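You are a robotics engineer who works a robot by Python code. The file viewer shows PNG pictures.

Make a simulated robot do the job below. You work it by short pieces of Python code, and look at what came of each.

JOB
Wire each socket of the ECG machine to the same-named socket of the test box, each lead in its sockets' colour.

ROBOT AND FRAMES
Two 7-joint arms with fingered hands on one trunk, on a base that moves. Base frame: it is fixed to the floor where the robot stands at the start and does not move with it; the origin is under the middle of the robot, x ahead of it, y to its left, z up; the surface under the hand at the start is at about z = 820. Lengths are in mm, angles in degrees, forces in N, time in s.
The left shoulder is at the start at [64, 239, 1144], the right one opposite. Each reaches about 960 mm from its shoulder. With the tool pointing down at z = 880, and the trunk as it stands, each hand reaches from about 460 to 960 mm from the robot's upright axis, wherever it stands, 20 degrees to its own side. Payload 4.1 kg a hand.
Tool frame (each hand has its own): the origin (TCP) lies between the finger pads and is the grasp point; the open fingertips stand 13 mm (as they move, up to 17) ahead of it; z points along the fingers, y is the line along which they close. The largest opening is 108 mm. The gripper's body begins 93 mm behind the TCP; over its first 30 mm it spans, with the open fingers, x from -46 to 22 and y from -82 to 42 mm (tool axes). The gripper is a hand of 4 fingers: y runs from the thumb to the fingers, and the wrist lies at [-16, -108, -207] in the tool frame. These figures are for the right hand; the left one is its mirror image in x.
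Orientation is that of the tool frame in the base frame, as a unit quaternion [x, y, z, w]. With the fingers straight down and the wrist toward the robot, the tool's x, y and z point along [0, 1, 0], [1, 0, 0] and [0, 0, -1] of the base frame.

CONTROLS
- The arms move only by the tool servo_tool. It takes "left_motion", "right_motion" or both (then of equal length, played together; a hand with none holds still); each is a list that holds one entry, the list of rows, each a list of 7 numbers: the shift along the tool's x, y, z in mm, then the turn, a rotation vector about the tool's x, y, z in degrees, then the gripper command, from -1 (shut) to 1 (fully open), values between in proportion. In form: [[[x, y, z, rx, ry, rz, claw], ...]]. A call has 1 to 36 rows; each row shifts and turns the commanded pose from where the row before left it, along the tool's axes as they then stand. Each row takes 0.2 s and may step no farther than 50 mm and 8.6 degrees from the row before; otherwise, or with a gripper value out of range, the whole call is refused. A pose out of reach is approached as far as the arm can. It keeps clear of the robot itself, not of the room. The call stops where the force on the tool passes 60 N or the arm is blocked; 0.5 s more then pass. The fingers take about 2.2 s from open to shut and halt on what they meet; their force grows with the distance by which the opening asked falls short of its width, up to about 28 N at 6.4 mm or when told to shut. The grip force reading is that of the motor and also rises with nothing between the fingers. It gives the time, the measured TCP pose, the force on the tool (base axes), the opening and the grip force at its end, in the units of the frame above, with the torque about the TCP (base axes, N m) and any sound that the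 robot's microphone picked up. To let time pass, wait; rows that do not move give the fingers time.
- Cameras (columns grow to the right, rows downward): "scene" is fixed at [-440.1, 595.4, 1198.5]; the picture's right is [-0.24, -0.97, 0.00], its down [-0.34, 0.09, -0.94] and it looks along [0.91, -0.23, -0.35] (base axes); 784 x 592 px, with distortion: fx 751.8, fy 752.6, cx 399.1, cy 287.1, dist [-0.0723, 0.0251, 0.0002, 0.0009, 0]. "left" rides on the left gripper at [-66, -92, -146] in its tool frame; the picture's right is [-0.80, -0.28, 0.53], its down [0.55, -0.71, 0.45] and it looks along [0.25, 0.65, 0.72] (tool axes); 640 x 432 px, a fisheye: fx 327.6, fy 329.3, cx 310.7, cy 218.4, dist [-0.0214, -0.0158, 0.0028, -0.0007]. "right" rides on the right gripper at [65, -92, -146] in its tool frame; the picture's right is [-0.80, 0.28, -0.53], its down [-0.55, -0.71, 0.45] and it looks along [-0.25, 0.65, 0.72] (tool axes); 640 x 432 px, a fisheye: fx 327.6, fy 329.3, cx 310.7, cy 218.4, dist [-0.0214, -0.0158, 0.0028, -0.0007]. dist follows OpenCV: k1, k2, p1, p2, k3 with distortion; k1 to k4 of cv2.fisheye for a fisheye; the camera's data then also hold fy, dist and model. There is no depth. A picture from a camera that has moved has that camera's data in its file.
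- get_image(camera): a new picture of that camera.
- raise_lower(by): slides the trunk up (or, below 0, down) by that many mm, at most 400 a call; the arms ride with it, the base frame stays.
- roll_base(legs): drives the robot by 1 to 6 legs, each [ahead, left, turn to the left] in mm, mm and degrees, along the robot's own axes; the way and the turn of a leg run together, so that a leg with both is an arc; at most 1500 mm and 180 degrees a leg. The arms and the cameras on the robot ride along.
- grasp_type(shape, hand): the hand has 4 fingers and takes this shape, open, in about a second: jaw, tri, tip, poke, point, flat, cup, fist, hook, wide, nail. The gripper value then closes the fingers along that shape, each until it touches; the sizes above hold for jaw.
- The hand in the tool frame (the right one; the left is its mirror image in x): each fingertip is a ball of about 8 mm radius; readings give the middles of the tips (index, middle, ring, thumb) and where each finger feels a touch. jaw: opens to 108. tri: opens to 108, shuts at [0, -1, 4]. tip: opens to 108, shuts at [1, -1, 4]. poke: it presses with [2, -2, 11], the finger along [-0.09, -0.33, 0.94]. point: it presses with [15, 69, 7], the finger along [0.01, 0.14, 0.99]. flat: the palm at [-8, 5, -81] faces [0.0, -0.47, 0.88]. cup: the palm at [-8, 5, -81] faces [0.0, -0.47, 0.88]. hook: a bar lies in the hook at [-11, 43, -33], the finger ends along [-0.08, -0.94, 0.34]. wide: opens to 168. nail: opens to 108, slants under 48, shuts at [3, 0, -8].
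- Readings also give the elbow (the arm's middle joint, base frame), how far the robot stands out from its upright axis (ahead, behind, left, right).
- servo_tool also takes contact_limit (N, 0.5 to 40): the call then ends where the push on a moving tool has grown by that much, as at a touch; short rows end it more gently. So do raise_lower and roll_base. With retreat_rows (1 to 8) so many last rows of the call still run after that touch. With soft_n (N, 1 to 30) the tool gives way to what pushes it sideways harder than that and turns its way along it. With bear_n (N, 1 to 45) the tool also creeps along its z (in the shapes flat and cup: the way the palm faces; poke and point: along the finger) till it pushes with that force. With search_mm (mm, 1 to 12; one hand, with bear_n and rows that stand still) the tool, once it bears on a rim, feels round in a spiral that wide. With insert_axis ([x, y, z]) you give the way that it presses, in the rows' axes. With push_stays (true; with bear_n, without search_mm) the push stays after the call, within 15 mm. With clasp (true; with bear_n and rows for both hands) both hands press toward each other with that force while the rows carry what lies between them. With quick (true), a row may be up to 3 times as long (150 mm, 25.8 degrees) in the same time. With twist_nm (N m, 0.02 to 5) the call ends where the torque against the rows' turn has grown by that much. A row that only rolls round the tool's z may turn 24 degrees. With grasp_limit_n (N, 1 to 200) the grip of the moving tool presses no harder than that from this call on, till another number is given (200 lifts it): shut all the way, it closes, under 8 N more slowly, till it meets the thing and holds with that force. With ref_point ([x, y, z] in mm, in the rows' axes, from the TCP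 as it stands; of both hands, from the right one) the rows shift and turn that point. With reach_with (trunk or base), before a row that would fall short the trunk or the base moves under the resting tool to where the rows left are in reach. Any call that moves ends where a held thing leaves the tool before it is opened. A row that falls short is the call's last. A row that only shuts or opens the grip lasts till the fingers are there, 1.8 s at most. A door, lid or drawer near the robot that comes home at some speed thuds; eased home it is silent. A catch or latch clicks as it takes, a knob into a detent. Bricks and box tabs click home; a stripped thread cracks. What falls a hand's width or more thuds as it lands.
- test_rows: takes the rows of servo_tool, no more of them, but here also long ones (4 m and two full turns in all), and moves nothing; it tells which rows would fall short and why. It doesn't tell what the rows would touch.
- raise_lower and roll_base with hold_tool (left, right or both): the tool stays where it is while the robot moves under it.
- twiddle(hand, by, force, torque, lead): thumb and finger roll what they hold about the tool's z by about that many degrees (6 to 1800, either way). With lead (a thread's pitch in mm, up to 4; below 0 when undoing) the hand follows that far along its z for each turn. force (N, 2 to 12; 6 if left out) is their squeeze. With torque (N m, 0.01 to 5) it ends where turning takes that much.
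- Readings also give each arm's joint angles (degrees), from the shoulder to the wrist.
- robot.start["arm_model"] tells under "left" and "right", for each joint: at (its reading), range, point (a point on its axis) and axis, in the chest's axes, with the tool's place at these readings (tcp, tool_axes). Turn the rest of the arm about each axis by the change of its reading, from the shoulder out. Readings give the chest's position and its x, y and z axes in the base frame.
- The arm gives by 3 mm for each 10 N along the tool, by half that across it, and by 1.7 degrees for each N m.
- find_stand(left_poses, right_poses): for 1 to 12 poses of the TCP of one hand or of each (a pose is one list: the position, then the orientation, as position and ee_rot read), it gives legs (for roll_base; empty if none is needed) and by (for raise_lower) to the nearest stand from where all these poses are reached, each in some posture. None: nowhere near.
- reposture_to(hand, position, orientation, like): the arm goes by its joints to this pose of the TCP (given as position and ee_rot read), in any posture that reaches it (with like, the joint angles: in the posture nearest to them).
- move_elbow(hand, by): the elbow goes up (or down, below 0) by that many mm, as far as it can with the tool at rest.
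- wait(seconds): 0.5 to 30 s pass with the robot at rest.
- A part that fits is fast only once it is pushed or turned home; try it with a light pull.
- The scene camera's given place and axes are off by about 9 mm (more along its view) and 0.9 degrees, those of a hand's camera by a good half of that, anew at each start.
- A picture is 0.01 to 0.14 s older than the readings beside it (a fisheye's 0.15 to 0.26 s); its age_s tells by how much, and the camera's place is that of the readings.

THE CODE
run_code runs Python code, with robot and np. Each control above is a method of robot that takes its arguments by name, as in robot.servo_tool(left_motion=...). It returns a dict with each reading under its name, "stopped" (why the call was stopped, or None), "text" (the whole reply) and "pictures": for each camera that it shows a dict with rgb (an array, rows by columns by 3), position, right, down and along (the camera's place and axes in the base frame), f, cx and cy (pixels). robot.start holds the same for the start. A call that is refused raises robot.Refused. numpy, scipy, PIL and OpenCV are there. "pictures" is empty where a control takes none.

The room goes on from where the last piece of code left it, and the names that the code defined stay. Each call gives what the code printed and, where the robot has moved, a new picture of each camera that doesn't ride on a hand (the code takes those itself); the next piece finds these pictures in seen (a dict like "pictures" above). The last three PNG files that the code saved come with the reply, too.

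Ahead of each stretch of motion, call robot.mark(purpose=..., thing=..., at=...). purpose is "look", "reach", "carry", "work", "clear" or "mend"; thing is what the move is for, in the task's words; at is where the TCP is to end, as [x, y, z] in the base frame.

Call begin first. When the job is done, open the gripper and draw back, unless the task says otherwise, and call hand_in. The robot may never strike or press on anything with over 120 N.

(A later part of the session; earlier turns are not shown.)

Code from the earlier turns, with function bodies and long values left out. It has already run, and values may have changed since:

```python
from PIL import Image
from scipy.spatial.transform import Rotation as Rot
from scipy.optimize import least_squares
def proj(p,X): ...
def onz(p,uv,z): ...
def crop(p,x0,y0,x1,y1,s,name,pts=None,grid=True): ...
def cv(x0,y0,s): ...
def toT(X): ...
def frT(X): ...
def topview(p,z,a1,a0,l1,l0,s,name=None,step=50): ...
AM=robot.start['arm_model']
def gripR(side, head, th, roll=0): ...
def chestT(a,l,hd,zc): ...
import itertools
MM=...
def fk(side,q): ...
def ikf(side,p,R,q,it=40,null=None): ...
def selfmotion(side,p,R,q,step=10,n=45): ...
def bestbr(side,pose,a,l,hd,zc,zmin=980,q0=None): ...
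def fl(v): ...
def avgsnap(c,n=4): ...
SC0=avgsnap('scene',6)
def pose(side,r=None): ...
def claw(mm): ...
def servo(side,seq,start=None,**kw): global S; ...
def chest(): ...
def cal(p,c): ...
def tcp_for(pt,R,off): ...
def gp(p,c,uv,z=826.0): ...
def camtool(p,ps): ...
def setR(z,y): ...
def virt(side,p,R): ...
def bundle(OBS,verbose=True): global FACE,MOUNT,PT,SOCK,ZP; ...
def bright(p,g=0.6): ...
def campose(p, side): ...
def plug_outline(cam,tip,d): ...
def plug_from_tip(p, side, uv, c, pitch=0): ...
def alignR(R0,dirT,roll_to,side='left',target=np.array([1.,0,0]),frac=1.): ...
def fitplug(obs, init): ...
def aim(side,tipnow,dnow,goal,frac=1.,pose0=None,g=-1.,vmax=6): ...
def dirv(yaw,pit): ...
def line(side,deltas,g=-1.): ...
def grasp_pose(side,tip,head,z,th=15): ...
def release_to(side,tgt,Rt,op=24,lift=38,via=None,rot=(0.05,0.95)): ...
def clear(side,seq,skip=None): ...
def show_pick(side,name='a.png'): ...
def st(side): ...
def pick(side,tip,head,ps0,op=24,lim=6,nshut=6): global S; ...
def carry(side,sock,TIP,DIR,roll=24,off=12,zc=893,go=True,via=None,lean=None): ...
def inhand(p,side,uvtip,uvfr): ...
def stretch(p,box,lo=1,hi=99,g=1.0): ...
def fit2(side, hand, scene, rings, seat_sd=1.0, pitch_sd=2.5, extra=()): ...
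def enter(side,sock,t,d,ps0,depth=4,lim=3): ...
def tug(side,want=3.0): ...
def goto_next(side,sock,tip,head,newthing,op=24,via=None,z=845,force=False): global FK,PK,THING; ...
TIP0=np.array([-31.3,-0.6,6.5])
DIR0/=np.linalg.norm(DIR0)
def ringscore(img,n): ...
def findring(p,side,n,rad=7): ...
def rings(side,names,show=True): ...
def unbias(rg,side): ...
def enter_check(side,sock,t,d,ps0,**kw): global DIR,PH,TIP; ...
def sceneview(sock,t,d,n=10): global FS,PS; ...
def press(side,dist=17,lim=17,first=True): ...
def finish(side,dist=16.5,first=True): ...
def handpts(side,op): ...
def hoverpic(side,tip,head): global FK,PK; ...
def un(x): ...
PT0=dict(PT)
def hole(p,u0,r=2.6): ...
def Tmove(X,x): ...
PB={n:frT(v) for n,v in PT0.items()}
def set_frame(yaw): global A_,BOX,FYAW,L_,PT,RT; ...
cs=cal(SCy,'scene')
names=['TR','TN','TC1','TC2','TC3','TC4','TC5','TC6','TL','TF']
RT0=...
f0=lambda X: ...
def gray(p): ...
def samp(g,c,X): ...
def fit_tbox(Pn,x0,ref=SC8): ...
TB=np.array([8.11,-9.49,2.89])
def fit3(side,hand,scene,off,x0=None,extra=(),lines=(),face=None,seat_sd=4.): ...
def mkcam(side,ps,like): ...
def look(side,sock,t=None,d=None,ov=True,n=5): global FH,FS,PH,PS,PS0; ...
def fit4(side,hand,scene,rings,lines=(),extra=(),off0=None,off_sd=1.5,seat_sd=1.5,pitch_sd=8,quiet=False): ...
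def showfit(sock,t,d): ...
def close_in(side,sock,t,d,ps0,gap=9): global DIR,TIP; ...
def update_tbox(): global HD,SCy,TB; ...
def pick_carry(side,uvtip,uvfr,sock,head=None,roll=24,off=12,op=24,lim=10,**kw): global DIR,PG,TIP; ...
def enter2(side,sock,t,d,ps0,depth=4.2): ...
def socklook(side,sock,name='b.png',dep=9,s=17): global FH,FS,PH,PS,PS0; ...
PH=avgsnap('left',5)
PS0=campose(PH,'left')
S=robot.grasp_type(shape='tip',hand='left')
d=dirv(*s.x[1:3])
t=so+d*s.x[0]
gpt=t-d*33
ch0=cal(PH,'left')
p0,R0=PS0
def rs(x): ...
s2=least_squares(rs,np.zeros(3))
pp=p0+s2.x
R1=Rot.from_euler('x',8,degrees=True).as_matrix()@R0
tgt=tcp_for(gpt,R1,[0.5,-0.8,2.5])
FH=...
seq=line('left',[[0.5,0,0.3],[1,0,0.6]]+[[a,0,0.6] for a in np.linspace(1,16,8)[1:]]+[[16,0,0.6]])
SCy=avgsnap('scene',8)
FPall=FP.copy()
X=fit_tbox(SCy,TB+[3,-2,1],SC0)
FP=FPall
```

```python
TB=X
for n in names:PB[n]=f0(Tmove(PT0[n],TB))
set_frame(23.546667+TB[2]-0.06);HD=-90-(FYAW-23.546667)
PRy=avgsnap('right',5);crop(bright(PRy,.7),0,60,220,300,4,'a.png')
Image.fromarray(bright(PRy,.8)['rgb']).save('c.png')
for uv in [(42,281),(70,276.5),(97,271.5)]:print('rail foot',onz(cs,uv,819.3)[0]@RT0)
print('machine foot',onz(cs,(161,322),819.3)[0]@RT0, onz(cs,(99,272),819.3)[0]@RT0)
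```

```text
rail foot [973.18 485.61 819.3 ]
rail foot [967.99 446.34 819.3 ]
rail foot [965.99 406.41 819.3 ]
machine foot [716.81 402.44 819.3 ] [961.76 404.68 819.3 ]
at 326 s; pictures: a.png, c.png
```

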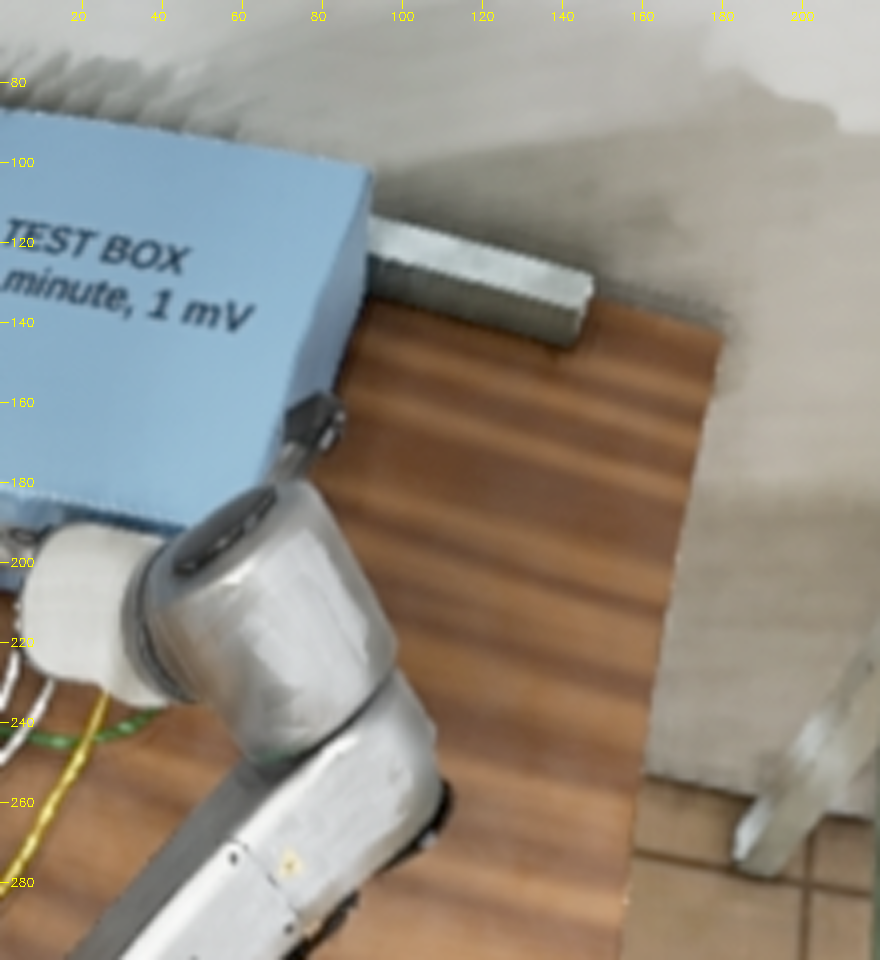

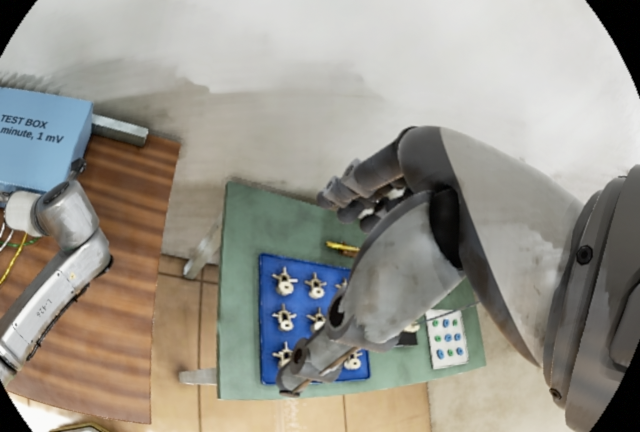

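```python
cry=cal(PRy,'right')
print('box rear top corner',onz(cry,(92.5,102),931)[0]@RT0,'rail foot',onz(cry,(93,133.5),819.3)[0]@RT0,onz(cry,(143,146),819.3)[0]@RT0)
so=PT['TL'];socklook('left','TL',dep=8)
PH=avgsnap('left',4);crop(bright(PH,.55),260,190,400,350,6,'a.png');FH=cv(260,190,6)
```

```text
box rear top corner [ 968.63 -363.98  931.  ] rail foot [ 970.46 -371.3   819.3 ] [ 973.48 -515.14  819.3 ]
at 326 s; pictures: b.png, a.png
```

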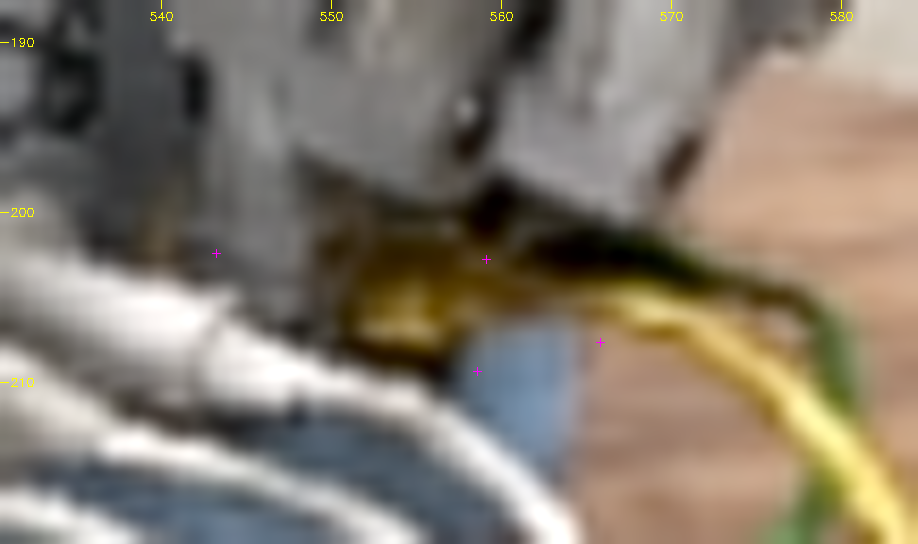

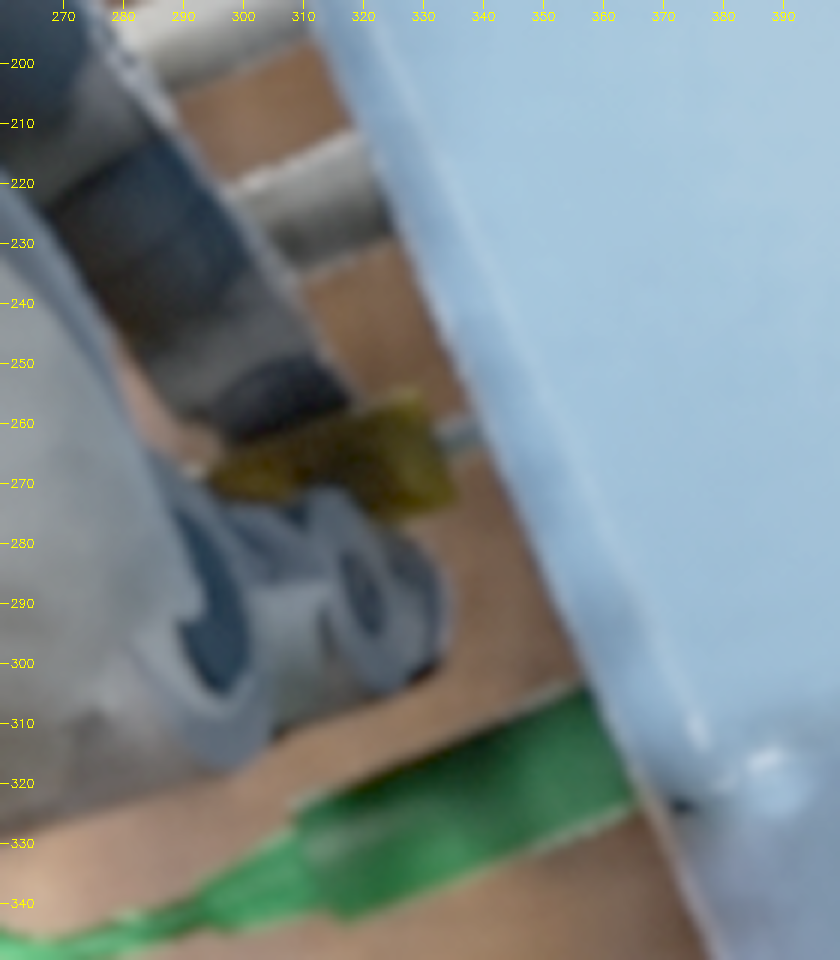

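```python
seq=line('left',[[-2.0,-0.7,-1.0],[-3.0,-1.8,-2.8],[-3.0,-1.8,-2.8]])
servo('left',seq);st('left')
socklook('left','TL',dep=8,name='c.png')
seq=line('left',[[a,0,0] for a in np.linspace(0,13,7)[1:]]+[[13,0,0]])
servo('left',seq,contact_limit=16);st('left')
if 'snap' in S['text']:
    a=pose('left')[0][0];tug('left',want=3);print('moved',a-pose('left')[0][0])
socklook('left','TL',dep=14.5)
```

```text
t 327.4 stop None T [ 672.29 -362.22  866.9 ] F [-3.5  -0.43  0.1 ] gap 6.2 gf 12.5 q [  34.    9.   -5.   59.  -29. -103.  127.] elb [ 300. -326. 1043.] chest z 1338.7
   err [1.79 1.42 1.9 ] [-0.14 -0.08 -0.02]
   tips [-4.0, 7.7, 3.7] [-1.1, -9.1, 2.4] touch [[-5.1, 5.7, 0.1], None, None, [-1.6, -4.8, -2.2]] []
t 329.4 stop None T [ 681.94 -362.75  861.8 ] F [-13.8   -1.36  -3.  ] gap 6.3 gf 21.9 q [  35.    9.   -5.   55.  -28. -101.  128.] elb [ 308. -332. 1051.] chest z 1338.6
   err [-3.35 -0.53 -5.1 ] [-0.06  0.36  0.23]
   tips [-1.4, 5.4, 1.6] [-1.9, -6.6, 1.6] touch [[-3.2, 4.4, -4.3], None, None, [-1.8, -4.5, -4.2]] []
at 329 s; pictures: scene, c.png, b.png, a.png
```

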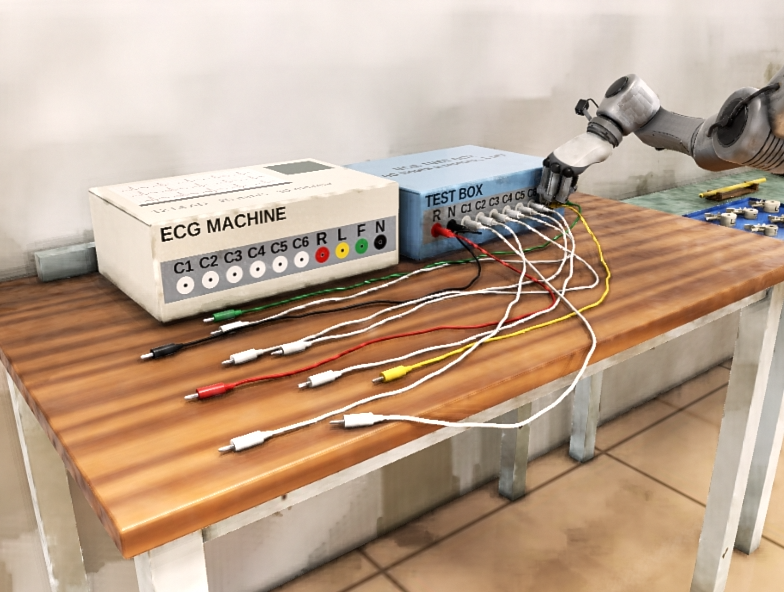

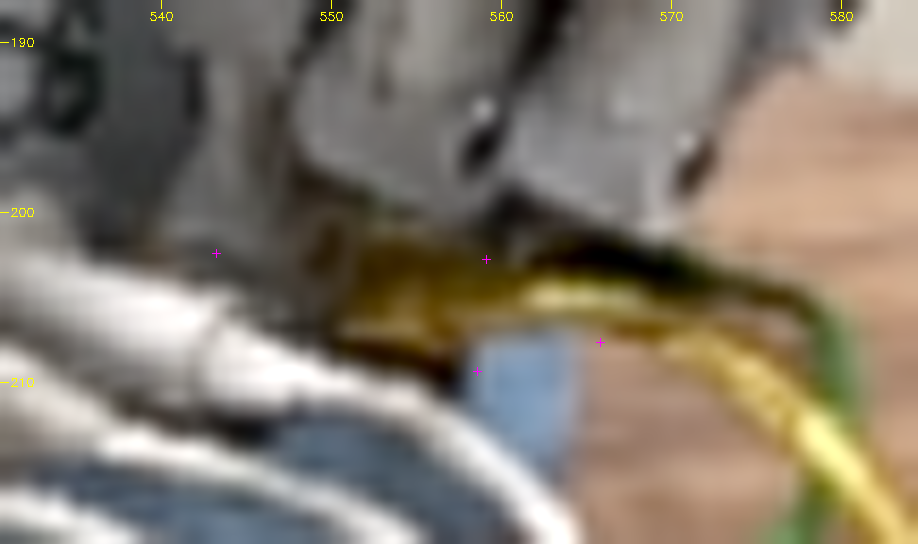

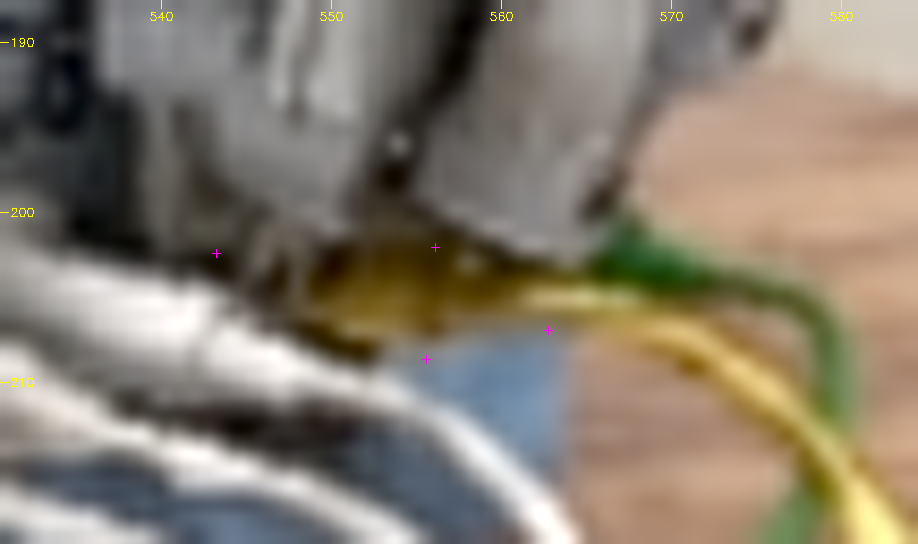

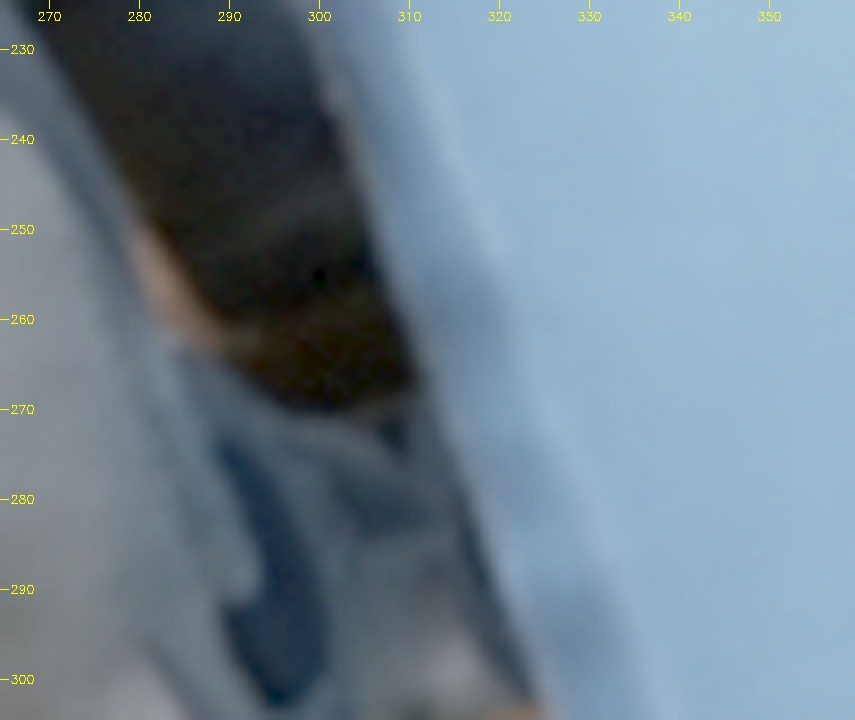

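```python
robot.mark(purpose="mend",thing="yellow lead's plug in socket L, gripped anew level",at=fl(frT(pose('left')[0]+[-5,0,8])))
p0,R0=pose('left')
seq=[(p0+[-4.5,0,0],R0,-1.),(p0+[-6,0,1],R0,claw(11)),(p0+[-7,0,3],R0,claw(16)),(p0+[-9,0,5.5],R0,claw(16)),(p0+[-10,0,5.5],R0,claw(16))]
servo('left',seq);st('left')
SCy=avgsnap('scene',8);FP=FPall[FPall[:,1]>-250];X=fit_tbox(SCy,TB,SC0);FP=FPall;print(X-TB,PT['TL'],toT(f0(Tmove(PT0['TL'],X))))
PT['TL']=toT(f0(Tmove(PT0['TL'],X)));PT['TF']=toT(f0(Tmove(PT0['TF'],X)));PT['TC6']=toT(f0(Tmove(PT0['TC6'],X)))
socklook('left','TL',dep=12)
PH=avgsnap('left',4);crop(bright(PH,.55),260,190,400,350,6,'a.png');FH=cv(260,190,6)
```

```text
t 331.7 stop None T [ 676.78 -363.55  871.  ] F [2.6  0.22 0.1 ] gap 15.5 gf 3.5 q [  34.    9.   -5.   59.  -29. -103.  127.] elb [ 301. -329. 1045.] chest z 1339.0
   err [ 4.84 -0.8   3.7 ] [ 0.14 -0.5  -0.22]
   tips [-0.5, 11.0, 2.3] [-0.6, -13.4, 2.1] touch [[-0.5, 6.4, 1.9], None, None, [-0.9, -6.0, 2.5]] []
[ 13.01 -12.24   4.28   0.96] 7.2838076123586175 23.47190656717475 [0.08 0.07 0.02 0.01]
[ 0.64 -0.37  0.18] [ 692.48 -363.37  867.92] [ 693.46 -363.78  867.92]
at 332 s; pictures: scene, b.png, a.png
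```

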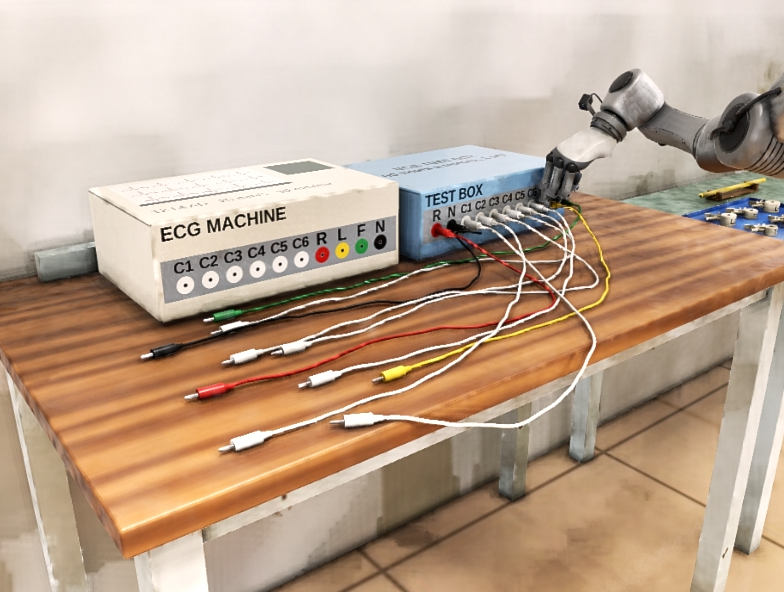

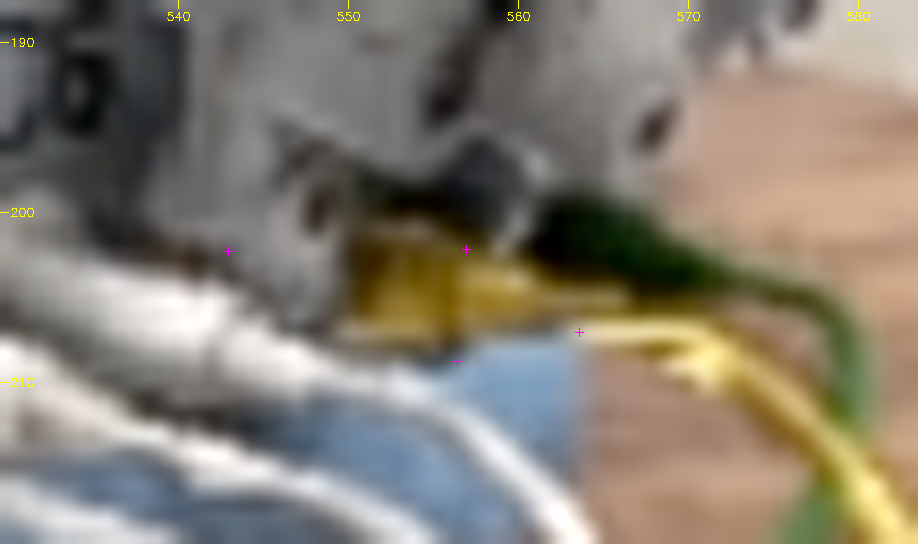

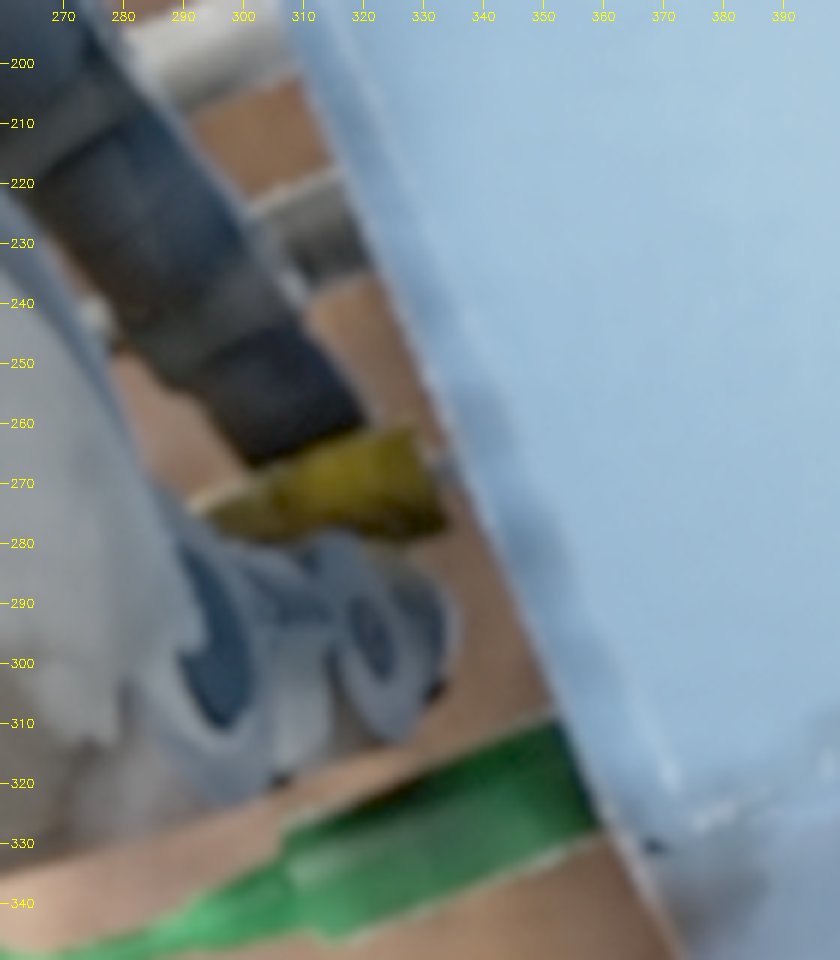

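```python
robot.mark(purpose="work",thing="yellow lead's plug into socket L",at=fl(frT(pose('left')[0]+[5,0,-1])))
seq=line('left',[[1.2,0,-0.5],[1.6,0,-1.0],[2,0,-1.0]])
servo('left',seq,grasp_limit_n=20);st('left')
seq=line('left',[[a,0,0] for a in np.linspace(0,12,7)[1:]]+[[12,0,0]])
servo('left',seq,contact_limit=18);st('left')
if 'snap' in S['text']:
    a=pose('left')[0][0];tug('left',want=3);print('moved',a-pose('left')[0][0])
socklook('left','TL',dep=14.5)
```

```text
t 332.8 stop None T [ 676.92 -363.73  870.5 ] F [-1.38  0.38  0.2 ] gap 11.7 gf 20.4 q [  34.    9.   -5.   58.  -29. -103.  127.] elb [ 303. -330. 1044.] chest z 1338.2
   err [-1.87 -0.18  0.5 ] [-0.08  0.14 -0.01]
   tips [-1.1, 10.3, 3.3] [-0.7, -11.1, 2.1] touch [[-2.5, 7.1, 2.2], None, None, [-1.0, -6.2, 2.2]] []
t 334.7 stop None T [ 683.83 -362.16  869.9 ] F [-18.89  -0.73  -0.3 ] gap 11.8 gf 20.1 q [  36.    9.   -5.   55.  -28. -102.  127.] elb [ 311. -332. 1048.] chest z 1338.5
   err [-5.08  1.58 -0.6 ] [0.16 0.3  0.26]
   tips [-4.0, 10.4, 2.6] [-0.7, -11.1, 2.1] touch [[-5.3, 7.1, 3.5], None, None, [-0.7, -5.5, 0.9]] ['heard: snap']
t 336.0 stop None T [ 682.47 -363.25  870.9 ] F [2.37 0.   0.2 ] gap 11.6 gf 20.1 q [  35.    9.   -5.   58.  -29. -102.  127.] elb [ 306. -328. 1046.] chest z 1338.8
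   err [ 7.87 -1.09  1.  ] [-0.09 -0.46 -0.11]
   tips [-3.4, 9.7, 3.9] [-0.7, -11.1, 2.1] touch [[-3.2, 5.7, 2.2], None, None, [-0.8, -6.2, 1.8]] []
   mean [ 1.2  -0.02 -0.13]
moved 1.361513773385468
at 336 s; pictures: scene, b.png, a.png
```

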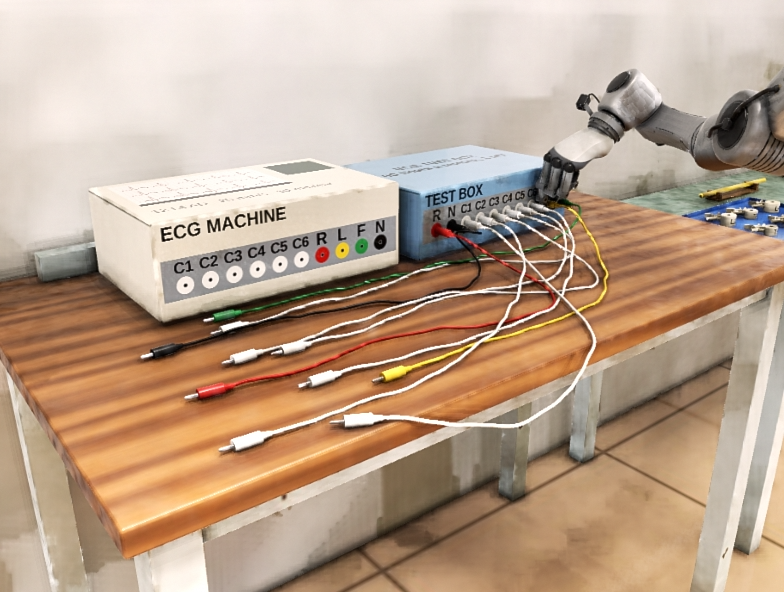

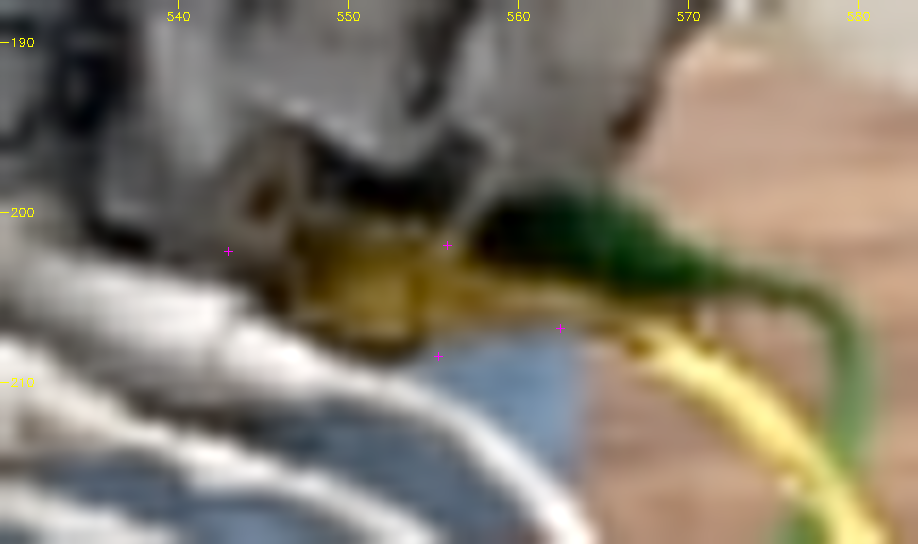

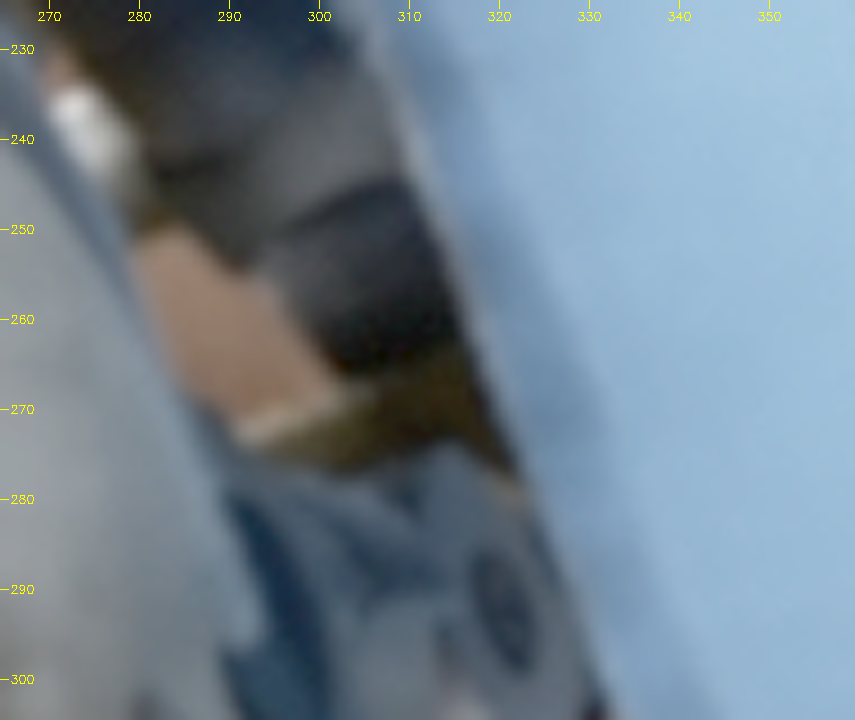

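```python
TB=X
for n in names:PB[n]=f0(Tmove(PT0[n],TB))
FYT=23.546667+TB[2]-0.06
set_frame(23.546667+0.11)
SCy=avgsnap('scene',8);c_=dict(cs);c_['rgb']=SCy['rgb']
topview(c_,825.6,730,300,540,150,2.5,'a.png')
topview(c_,822,730,200,540,-450,1.0,'c.png')
crop(SCy,120,290,440,470,3,'b.png')
print({n:PT[n].round(1) for n in PT if n[0]=='M'})
print([(j['range']) for j in AM['left']['joints']] if 'joints' in AM['left'] else AM['left'])
```

```text
{'MC1': array([699.5, 371. , 868.3]), 'MC2': array([699.5, 337. , 868.3]), 'MC3': array([699.5, 303. , 868.3]), 'MC4': array([699.5, 269. , 868.3]), 'MC5': array([699.5, 235. , 868.3]), 'MC6': array([699.5, 201. , 868.3]), 'MR': array([699.5, 167. , 868.3]), 'ML': array([699.5, 133. , 868.3]), 'MF': array([699.5,  99. , 868.3]), 'MN': array([699.5,  65. , 868.3])}
{'at': [-16.34, 91.24, 68.91, 128.69, 103.46, -99.97, 37.99], 'range': [[-66.0, 170.0], [-23.0, 147.0], [-147.0, 147.0], [2.0, 144.0], [-164.0, 164.0], [-115.0, 115.0], [-172.0, 172.0]], 'point': [[66.4, 163.5, 0.8], [60.3, 236.8, 1.8], [51.4, 351.3, 5.7], [49.4, 618.9, 40.1], [113.4, 579.6, 120.8], [260.5, 494.4, 281.3], [293.8, 494.5, 237.5]], 'axis': [[0.0009, -0.9548, -0.2973], [0.9604, 0.0837, -0.2656], [0.0774, -0.9964, -0.0339], [0.7998, 0.0824, -0.5945], [-0.5129, 0.6082, -0.6058], [-0.4892, -0.787, -0.3758], [-0.606, -0.0032, 0.7955]], 'slides': [False, False, False, False, False, False, False], 'tcp': [369.8, 479.0, 74.8], 'tool_axes': [[-0.0005, 1.0, 0.0036], [1.0, 0.0005, 0.0052], [0.0052, 0.0036, -1.0]]}
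at 336 s; pictures: a.png, c.png, b.png
```

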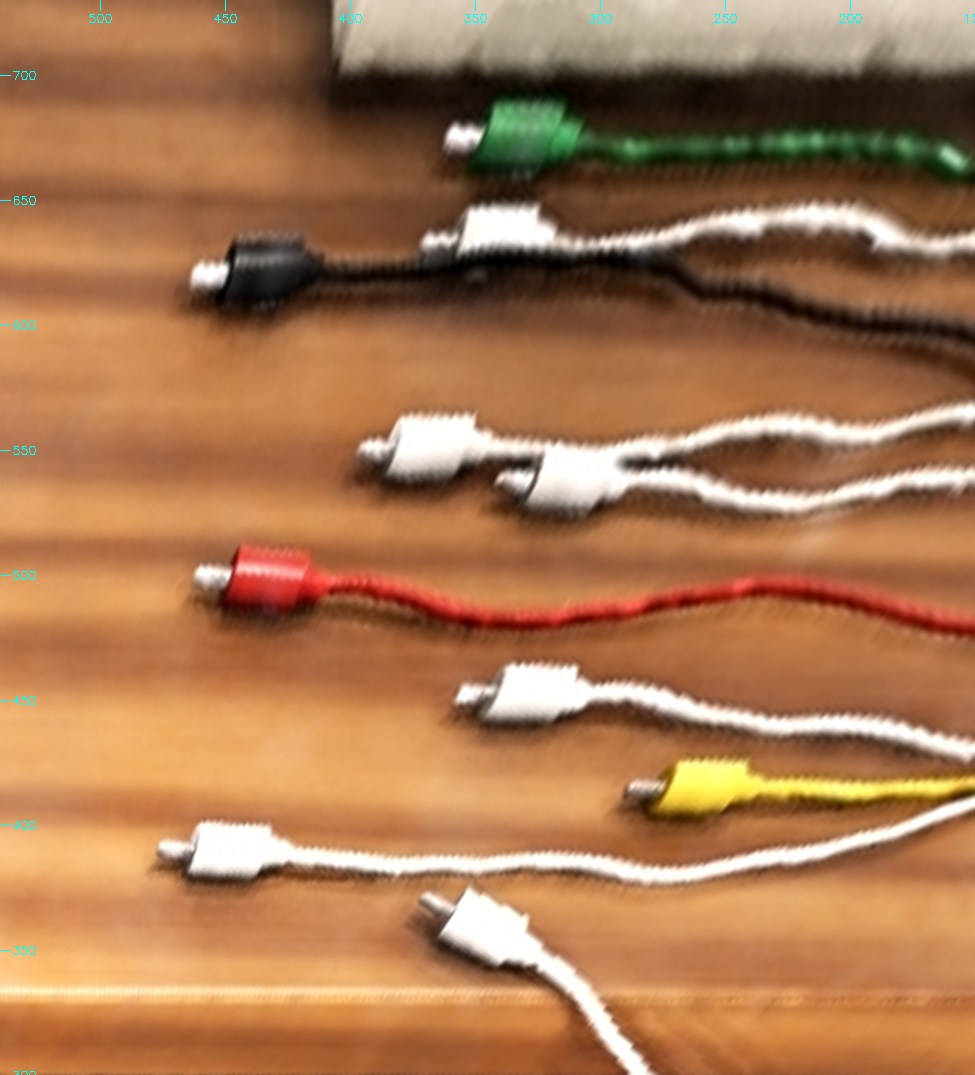

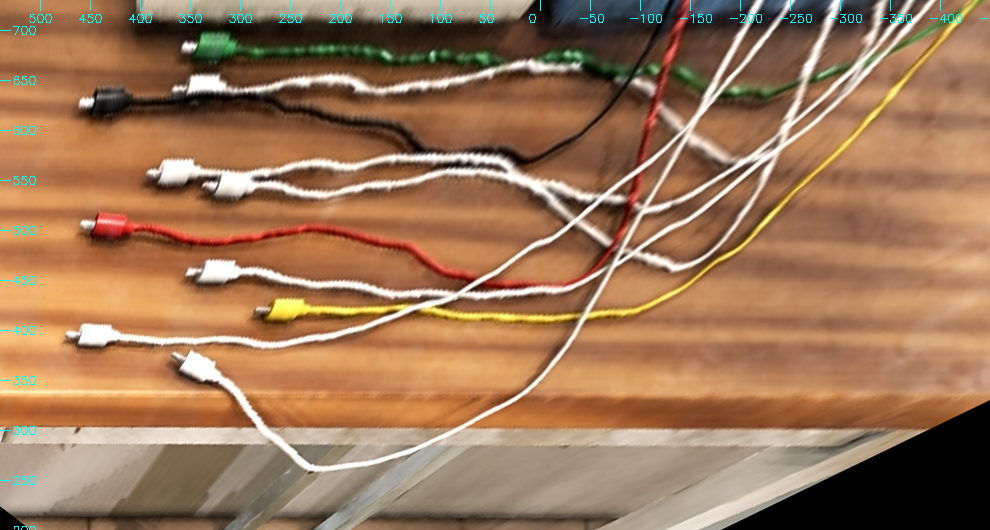

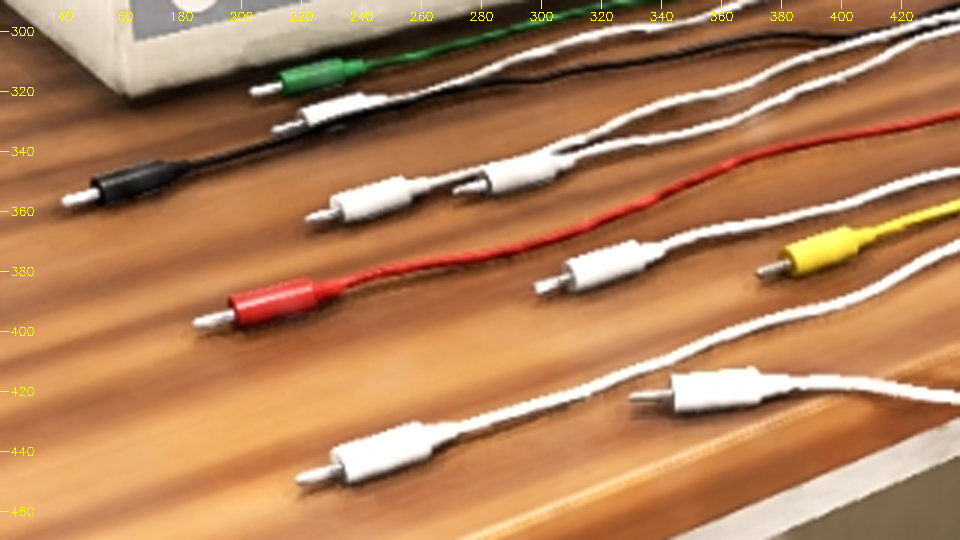

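```python
LP={'black':(619,464,92),'green':(640,360,88),'yellow':(413,290,90),'red':(499,462,90),'w4':(452,358,92),'w2':(549,397,91),'w1':(590,365,85),'w3':(537,342,90),'w5':(390,477,88),'w6':(371,372,62)}
TIPR=TIP0*[-1,1,1];DIRR=DIR0*[-1,1,1]
def inspose(sock,roll=20,off=0):
    Ri=alignR(gripR('right',0,15),DIRR,roll,'right');return tcp_for(PT[sock]+[14.7-off,0,0],Ri,TIPR),Ri
print(inspose('MN')[1].round(2),gripR('right',90,15).round(2))
PP2=[grasp_pose('right',[LP[n][0],LP[n][1],825.6],LP[n][2],821) for n in ['black','yellow','w5','w6']]+[inspose('MN'),inspose('MN',off=35),inspose('MC5'),inspose('MC1'),inspose('MC1',off=35)]
q0p=[3,28,21,103,-6,60,-57];q0i=[28,8,5,56,47,106,-124]
for a,l,hd in [(-72,460,23.5),(-110,400,40),(-80,400,30),(-60,380,30),(-90,380,45),(-130,360,55),(-50,350,35),(-70,330,45)]:
    for zc in (1338,1290):
        o=[bestbr('right',ps,a,l,hd,zc,zmin=950,q0=q0p if i<4 else q0i) for i,ps in enumerate(PP2)]
        print(a,l,hd,zc,[int(x[0]) for x in o],'LOS',round((a+166)*.6+(l-721)*.8))
```

```text
[[ 0.96 -0.05  0.26]
 [ 0.04 -0.94 -0.34]
 [ 0.26  0.34 -0.9 ]] [[ 0.    1.    0.  ]
 [ 0.97 -0.    0.26]
 [ 0.26  0.   -0.97]]
-72 460 23.5 1338 [-99, -99, -99, -99, 28, 22, 27, 23, 21] LOS -152
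-72 460 23.5 1290 [-99, -99, -99, -99, 24, 20, 24, 20, 19] LOS -152
-110 400 40 1338 [-99, -99, -99, -99, 36, 31, 29, 25, 24] LOS -223
-110 400 40 1290 [-99, -99, -99, -99, 34, 30, 26, 21, 21] LOS -223
-80 400 30 1338 [-99, -99, -99, -99, 31, 26, 26, 22, 20] LOS -205
-80 400 30 1290 [-99, -99, -99, -99, 29, 25, 25, 20, 18] LOS -205
-60 380 30 1338 [-99, -99, -99, -99, 32, 29, 23, 22, 21] LOS -209
-60 380 30 1290 [-99, -99, -99, -99, 29, 28, 21, 20, 20] LOS -209
-90 380 45 1338 [-99, -99, -99, -99, 37, 36, 29, 23, 22] LOS -227
-90 380 45 1290 [-99, -99, -99, -99, 33, 29, 26, 22, 20] LOS -227
-130 360 55 1338 [-99, -99, -99, -99, 44, 42, 33, 29, 25] LOS -267
-130 360 55 1290 [-99, -99, -99, -99, 40, 39, 31, 29, 24] LOS -267
-50 350 35 1338 [-99, -99, -99, -99, 30, 28, 25, 21, 19] LOS -227
-50 350 35 1290 [-99, -99, -99, -99, 29, 24, 23, 18, 18] LOS -227
-70 330 45 1338 [-99, -99, -99, -99, 34, 31, 25, 23, 21] LOS -255
-70 330 45 1290 [-99, -99, -99, -99, 30, 30, 22, 19, 19] LOS -255
at 336 s; pictures: none, as the robot has not moved
```

```python
c,Rz=chestT(-72,460,23.5,1338)
ps=PP2[1];print(ps)
q,e,J,pj=ikf('right',Rz.T@(ps[0]-c),Rz.T@ps[1],q0p,80);print(q,e,Rz@pj[3]+c)
print(MM['right']['at'],MM['right']['rg'].T)
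print(fk('left',[3,28,-21,103,6,-60,57])[:2]);print(fk('right',q0p)[:2])
print(fk('right',S['right_joint angles'])[0], np.array(S['right_position'])-S['chest position'])
```

```text
(array([413.  , 257.26, 821.  ]), array([[ 0.  ,  1.  ,  0.  ],
       [ 0.97, -0.  ,  0.26],
       [ 0.26,  0.  , -0.97]]))
[-12.48 -17.14  31.79 127.01  14.91 -75.48 -11.8 ] 6.035623873697863e-05 [  5.49 340.93 969.66]
[  98.41   37.21  -54.39   89.36 -112.49   99.8  -112.7 ] [[ -66.  -23. -147.    2. -164. -115. -172.]
 [ 170.  147.  147.  144.  164.  115.  172.]]
(array([ 576.31,  312.22, -511.45]), array([[-0.36,  0.93,  0.11],
       [ 0.9 ,  0.37, -0.23],
       [-0.25,  0.02, -0.97]]))
(array([ 474.41, -493.89,   21.63]), array([[ 0.96,  0.03,  0.29],
       [ 0.03,  0.98, -0.2 ],
       [-0.29,  0.2 ,  0.94]]))
[602.83  18.55  12.04] [607.5  18.4   6.1]
at 336 s; pictures: none, as the robot has not moved
```

```python
qL=np.array([13,28,-21,103,16,-60,57.]);pL,RL,pjL,_=fk('left',qL);My=np.diag([1,-1,1.]);Mx=np.diag([-1,1,1.])
res=[]
for sgn in itertools.product([1,-1],repeat=7):
    p,R,pj,_=fk('right',qL*sgn);res.append((np.linalg.norm(p-My@pL)+100*np.linalg.norm(R-My@RL@Mx),sgn))
res.sort();print(res[:3]);SGN=np.array(res[0][1])
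q0p=np.array([3,28,-21,103,6,-60,57])*SGN;q0i=np.array([28,8,-5,56,-47,-106,124])*SGN
def bestR(pose,a,l,hd,zc,q0,zmin=960):
    c,Rz=chestT(a,l,hd,zc)
    o=selfmotion('right',Rz.T@(np.array(pose[0])-c),Rz.T@pose[1],q0,step=8,n=50)
    o=[x for x in o if x[2][2]+zc>zmin and (x[1]*SGN)[5]<0 and (x[1]*SGN)[6]>-30 and abs(x[1][4])<100]
    if not o:return (-99,None,None)
    x=max(o,key=lambda x:x[0]);return x[0],x[1],Rz@x[2]+c
for a,l,hd in [(-72,460,23.5),(-110,400,40),(-80,400,30),(-60,380,30),(-90,380,45),(-130,360,55),(-50,350,35),(-70,330,45)]:
    for zc in (1338,):
        o=[bestR(ps,a,l,hd,zc,q0p if i<4 else q0i) for i,ps in enumerate(PP2)]
        print(a,l,hd,zc,[int(x[0]) for x in o],'LOS',round((a+166)*.6+(l-721)*.8))
        if (a,l) in [(-110,400),(-72,460)]:
            for x in o:print('    ',None if x[1] is None else (x[1]*SGN).round(),None if x[1] is None else x[2].round())
```

```text
[(np.float64(3.371675555119464), (1, 1, 1, 1, 1, 1, 1)), (np.float64(184.93628078861624), (1, -1, -1, 1, -1, 1, 1)), (np.float64(191.5917500686419), (1, 1, 1, 1, -1, 1, 1))]
-72 460 23.5 1338 [48, 25, 23, 19, 34, 31, 25, 18, 15] LOS -152
     [  9.  27. -22.  96.   8. -59.  56.] [ 238.  163. 1000.]
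     [ 12.  81. -85. 118. -32. -47. 145.] [ 282.  -51. 1250.]
     [-21.   6. -25. 121. -19. -65.  52.] [ -4. 203. 970.]
     [-30.  11. -25. 124. -33. -69.  80.] [-54. 154. 998.]
     [ 23.  12.  28.  62. -58. -78. 104.] [ 287.  271. 1007.]
     [ 18.   9.  27.  70. -58. -80. 102.] [253. 271. 989.]
     [ 29.   2.  19.  57. -64. -90. 114.] [ 290.  353. 1018.]
     [ 40.  -5.  17.  41. -67. -95. 125.] [ 311.  427. 1058.]
     [ 33.  -7.  13.  52. -68. -98. 122.] [ 275.  422. 1033.]
-110 400 40 1338 [47, 24, 23, 19, 36, 29, 28, 23, 18] LOS -223
     [  1.  30.  -9.  96.   8. -59.  60.] [ 248.  149. 1004.]
     [-18.  80. -57. 119. -31. -50. 145.] [ 296.  -54. 1248.]
     [-22.   3. -14. 121. -22. -65.  57.] [ 12. 180. 972.]
     [-33.   8. -17. 124. -34. -72.  88.] [ -27.  117. 1003.]
     [ 21.  14.  49.  63. -64. -75. 102.] [ 290.  288. 1004.]
     [ 21.   7.  57.  71. -70. -71.  97.] [263. 321. 994.]
     [ 29.   6.  41.  58. -72. -86. 112.] [ 288.  372. 1018.]
     [ 41.   0.  46.  42. -83. -90. 124.] [ 304.  451. 1064.]
     [ 34.  -2.  33.  53. -73. -96. 121.] [ 271.  432. 1034.]
-80 400 30 1338 [48, 22, 25, 21, 32, 31, 22, 18, 15] LOS -205
-60 380 30 1338 [46, 20, 25, 22, 30, 28, 21, 15, 13] LOS -209
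-90 380 45 1338 [43, 22, 21, 18, 32, 29, 25, 21, 18] LOS -227
-130 360 55 1338 [45, 21, 21, 18, 40, 35, 33, 29, 25] LOS -267
-50 350 35 1338 [44, 18, 26, 22, 27, 26, 19, 14, 11] LOS -227
-70 330 45 1338 [43, 18, 24, 21, 26, 17, 21, 19, 15] LOS -255
at 336 s; pictures: none, as the robot has not moved
```

```python
P0s=robot.start['pictures'];print(P0s.keys())
ims=[bright(P0s[k],.8)['rgb'] for k in ('left','right') if k in P0s]
Image.fromarray(np.hstack(ims)).save('a.png')
pl=cal(P0s['left'],'left')
a=topview(pl,819,1100,-300,1400,200,0.6,None,step=100);b=topview(pl,0,1100,-300,1400,200,0.6,None,step=100)
Image.fromarray(np.hstack([a,b])).save('b.png')
print(toT(pl['position']),toT(pl['along']))
for q in ([10,25,-10,110,-10,-50,90],[20,35,0,105,0,-50,70],[15,35,10,115,0,-40,80],[25,30,10,100,-10,-60,100]):
    p,R,pj,_=fk('left',q);print(q,p.round(),R[:,2].round(2),'elbow',pj[3].round(),'wrist',pj[5].round())
```

```text
dict_keys(['scene', 'right', 'left'])
[ 425.53  272.53 1359.14] [ 0.69 -0.04 -0.72]
[10, 25, -10, 110, -10, -50, 90] [ 690.  335. -273.] [ 0.72 -0.38 -0.58] elbow [ 168.  391. -337.] wrist [ 470.  343. -195.]
[20, 35, 0, 105, 0, -50, 70] [ 737.  456. -153.] [ 0.77 -0.17 -0.62] elbow [ 229.  447. -279.] wrist [511. 437. -93.]
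[15, 35, 10, 115, 0, -40, 80] [679. 478. -43.] [ 0.92 -0.26 -0.29] elbow [ 197.  455. -288.] wrist [446. 467. -60.]
[25, 30, 10, 100, -10, -60, 100] [ 732.  548. -114.] [ 0.92 -0.1  -0.39] elbow [ 262.  419. -279.] wrist [518. 467. -65.]
at 336 s; pictures: a.png, b.png
```

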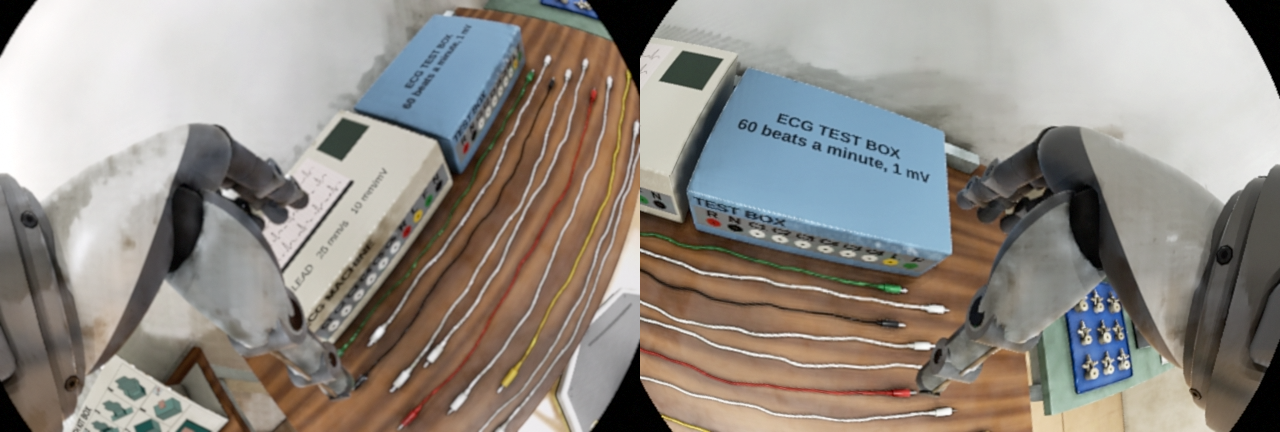

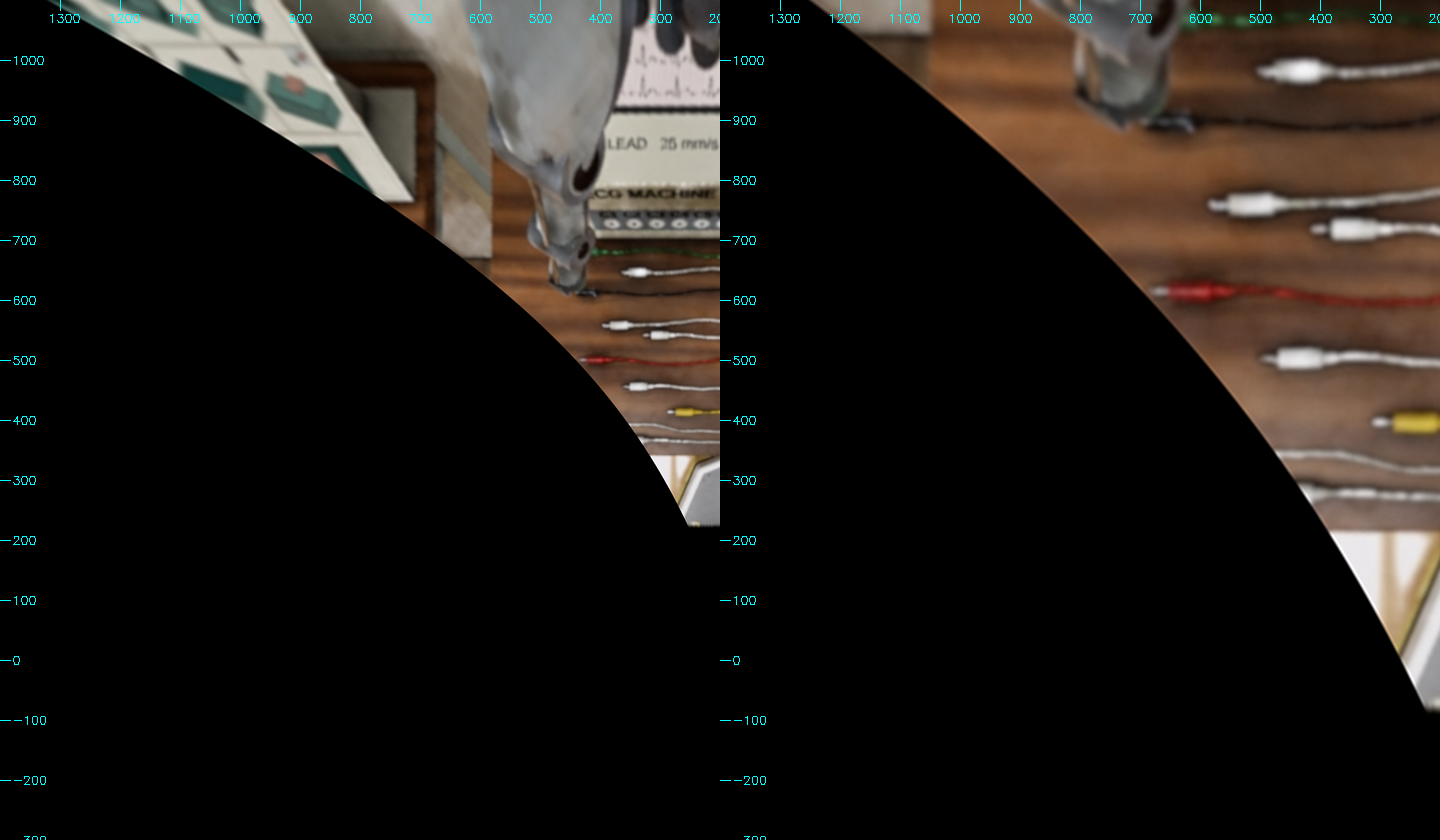

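```python
cpos,cR=chest()
for q in ([0,35,5,125,-10,-65,90],[-5,35,10,130,-10,-80,100],[0,40,15,125,0,-85,80],[5,40,20,120,0,-90,90],[0,45,25,125,10,-85,80]):
    p,R,pj,_=fk('left',q);Rw=cR@R;print(q,p.round(),R[:,2].round(2),'elbow',pj[3].round(),'wrist',pj[5].round(),'turn',np.degrees(Rot.from_matrix(Rw@pose('left')[1].T).magnitude()).round())
p0,R0=pose('left');print(p0,cR.T@(p0-cpos),(cR.T@R0)[:,2])
```

```text
[0, 35, 5, 125, -10, -65, 90] [ 583.  505. -193.] [ 0.79 -0.05 -0.62] elbow [  99.  460. -311.] wrist [ 374.  433. -117.] turn 68.0
[-5, 35, 10, 130, -10, -80, 100] [ 512.  557. -209.] [ 0.75  0.05 -0.66] elbow [  65.  462. -310.] wrist [ 333.  445. -107.] turn 50.0
[0, 40, 15, 125, 0, -85, 80] [ 520.  601. -201.] [ 0.57  0.09 -0.81] elbow [  98.  490. -286.] wrist [359. 490. -72.] turn 51.0
[5, 40, 20, 120, 0, -90, 90] [ 521.  647. -177.] [ 0.65  0.1  -0.75] elbow [ 129.  491. -281.] wrist [372. 521. -48.] turn 40.0
[0, 45, 25, 125, 10, -85, 80] [ 504.  646. -141.] [ 0.64  0.06 -0.76] elbow [  96.  518. -260.] wrist [335. 538. -21.] turn 51.0
[ 705.81 -315.52  870.9 ] [ 670.26  413.79 -463.92] [ 0.22  0.19 -0.96]
at 336 s; pictures: none, as the robot has not moved
```

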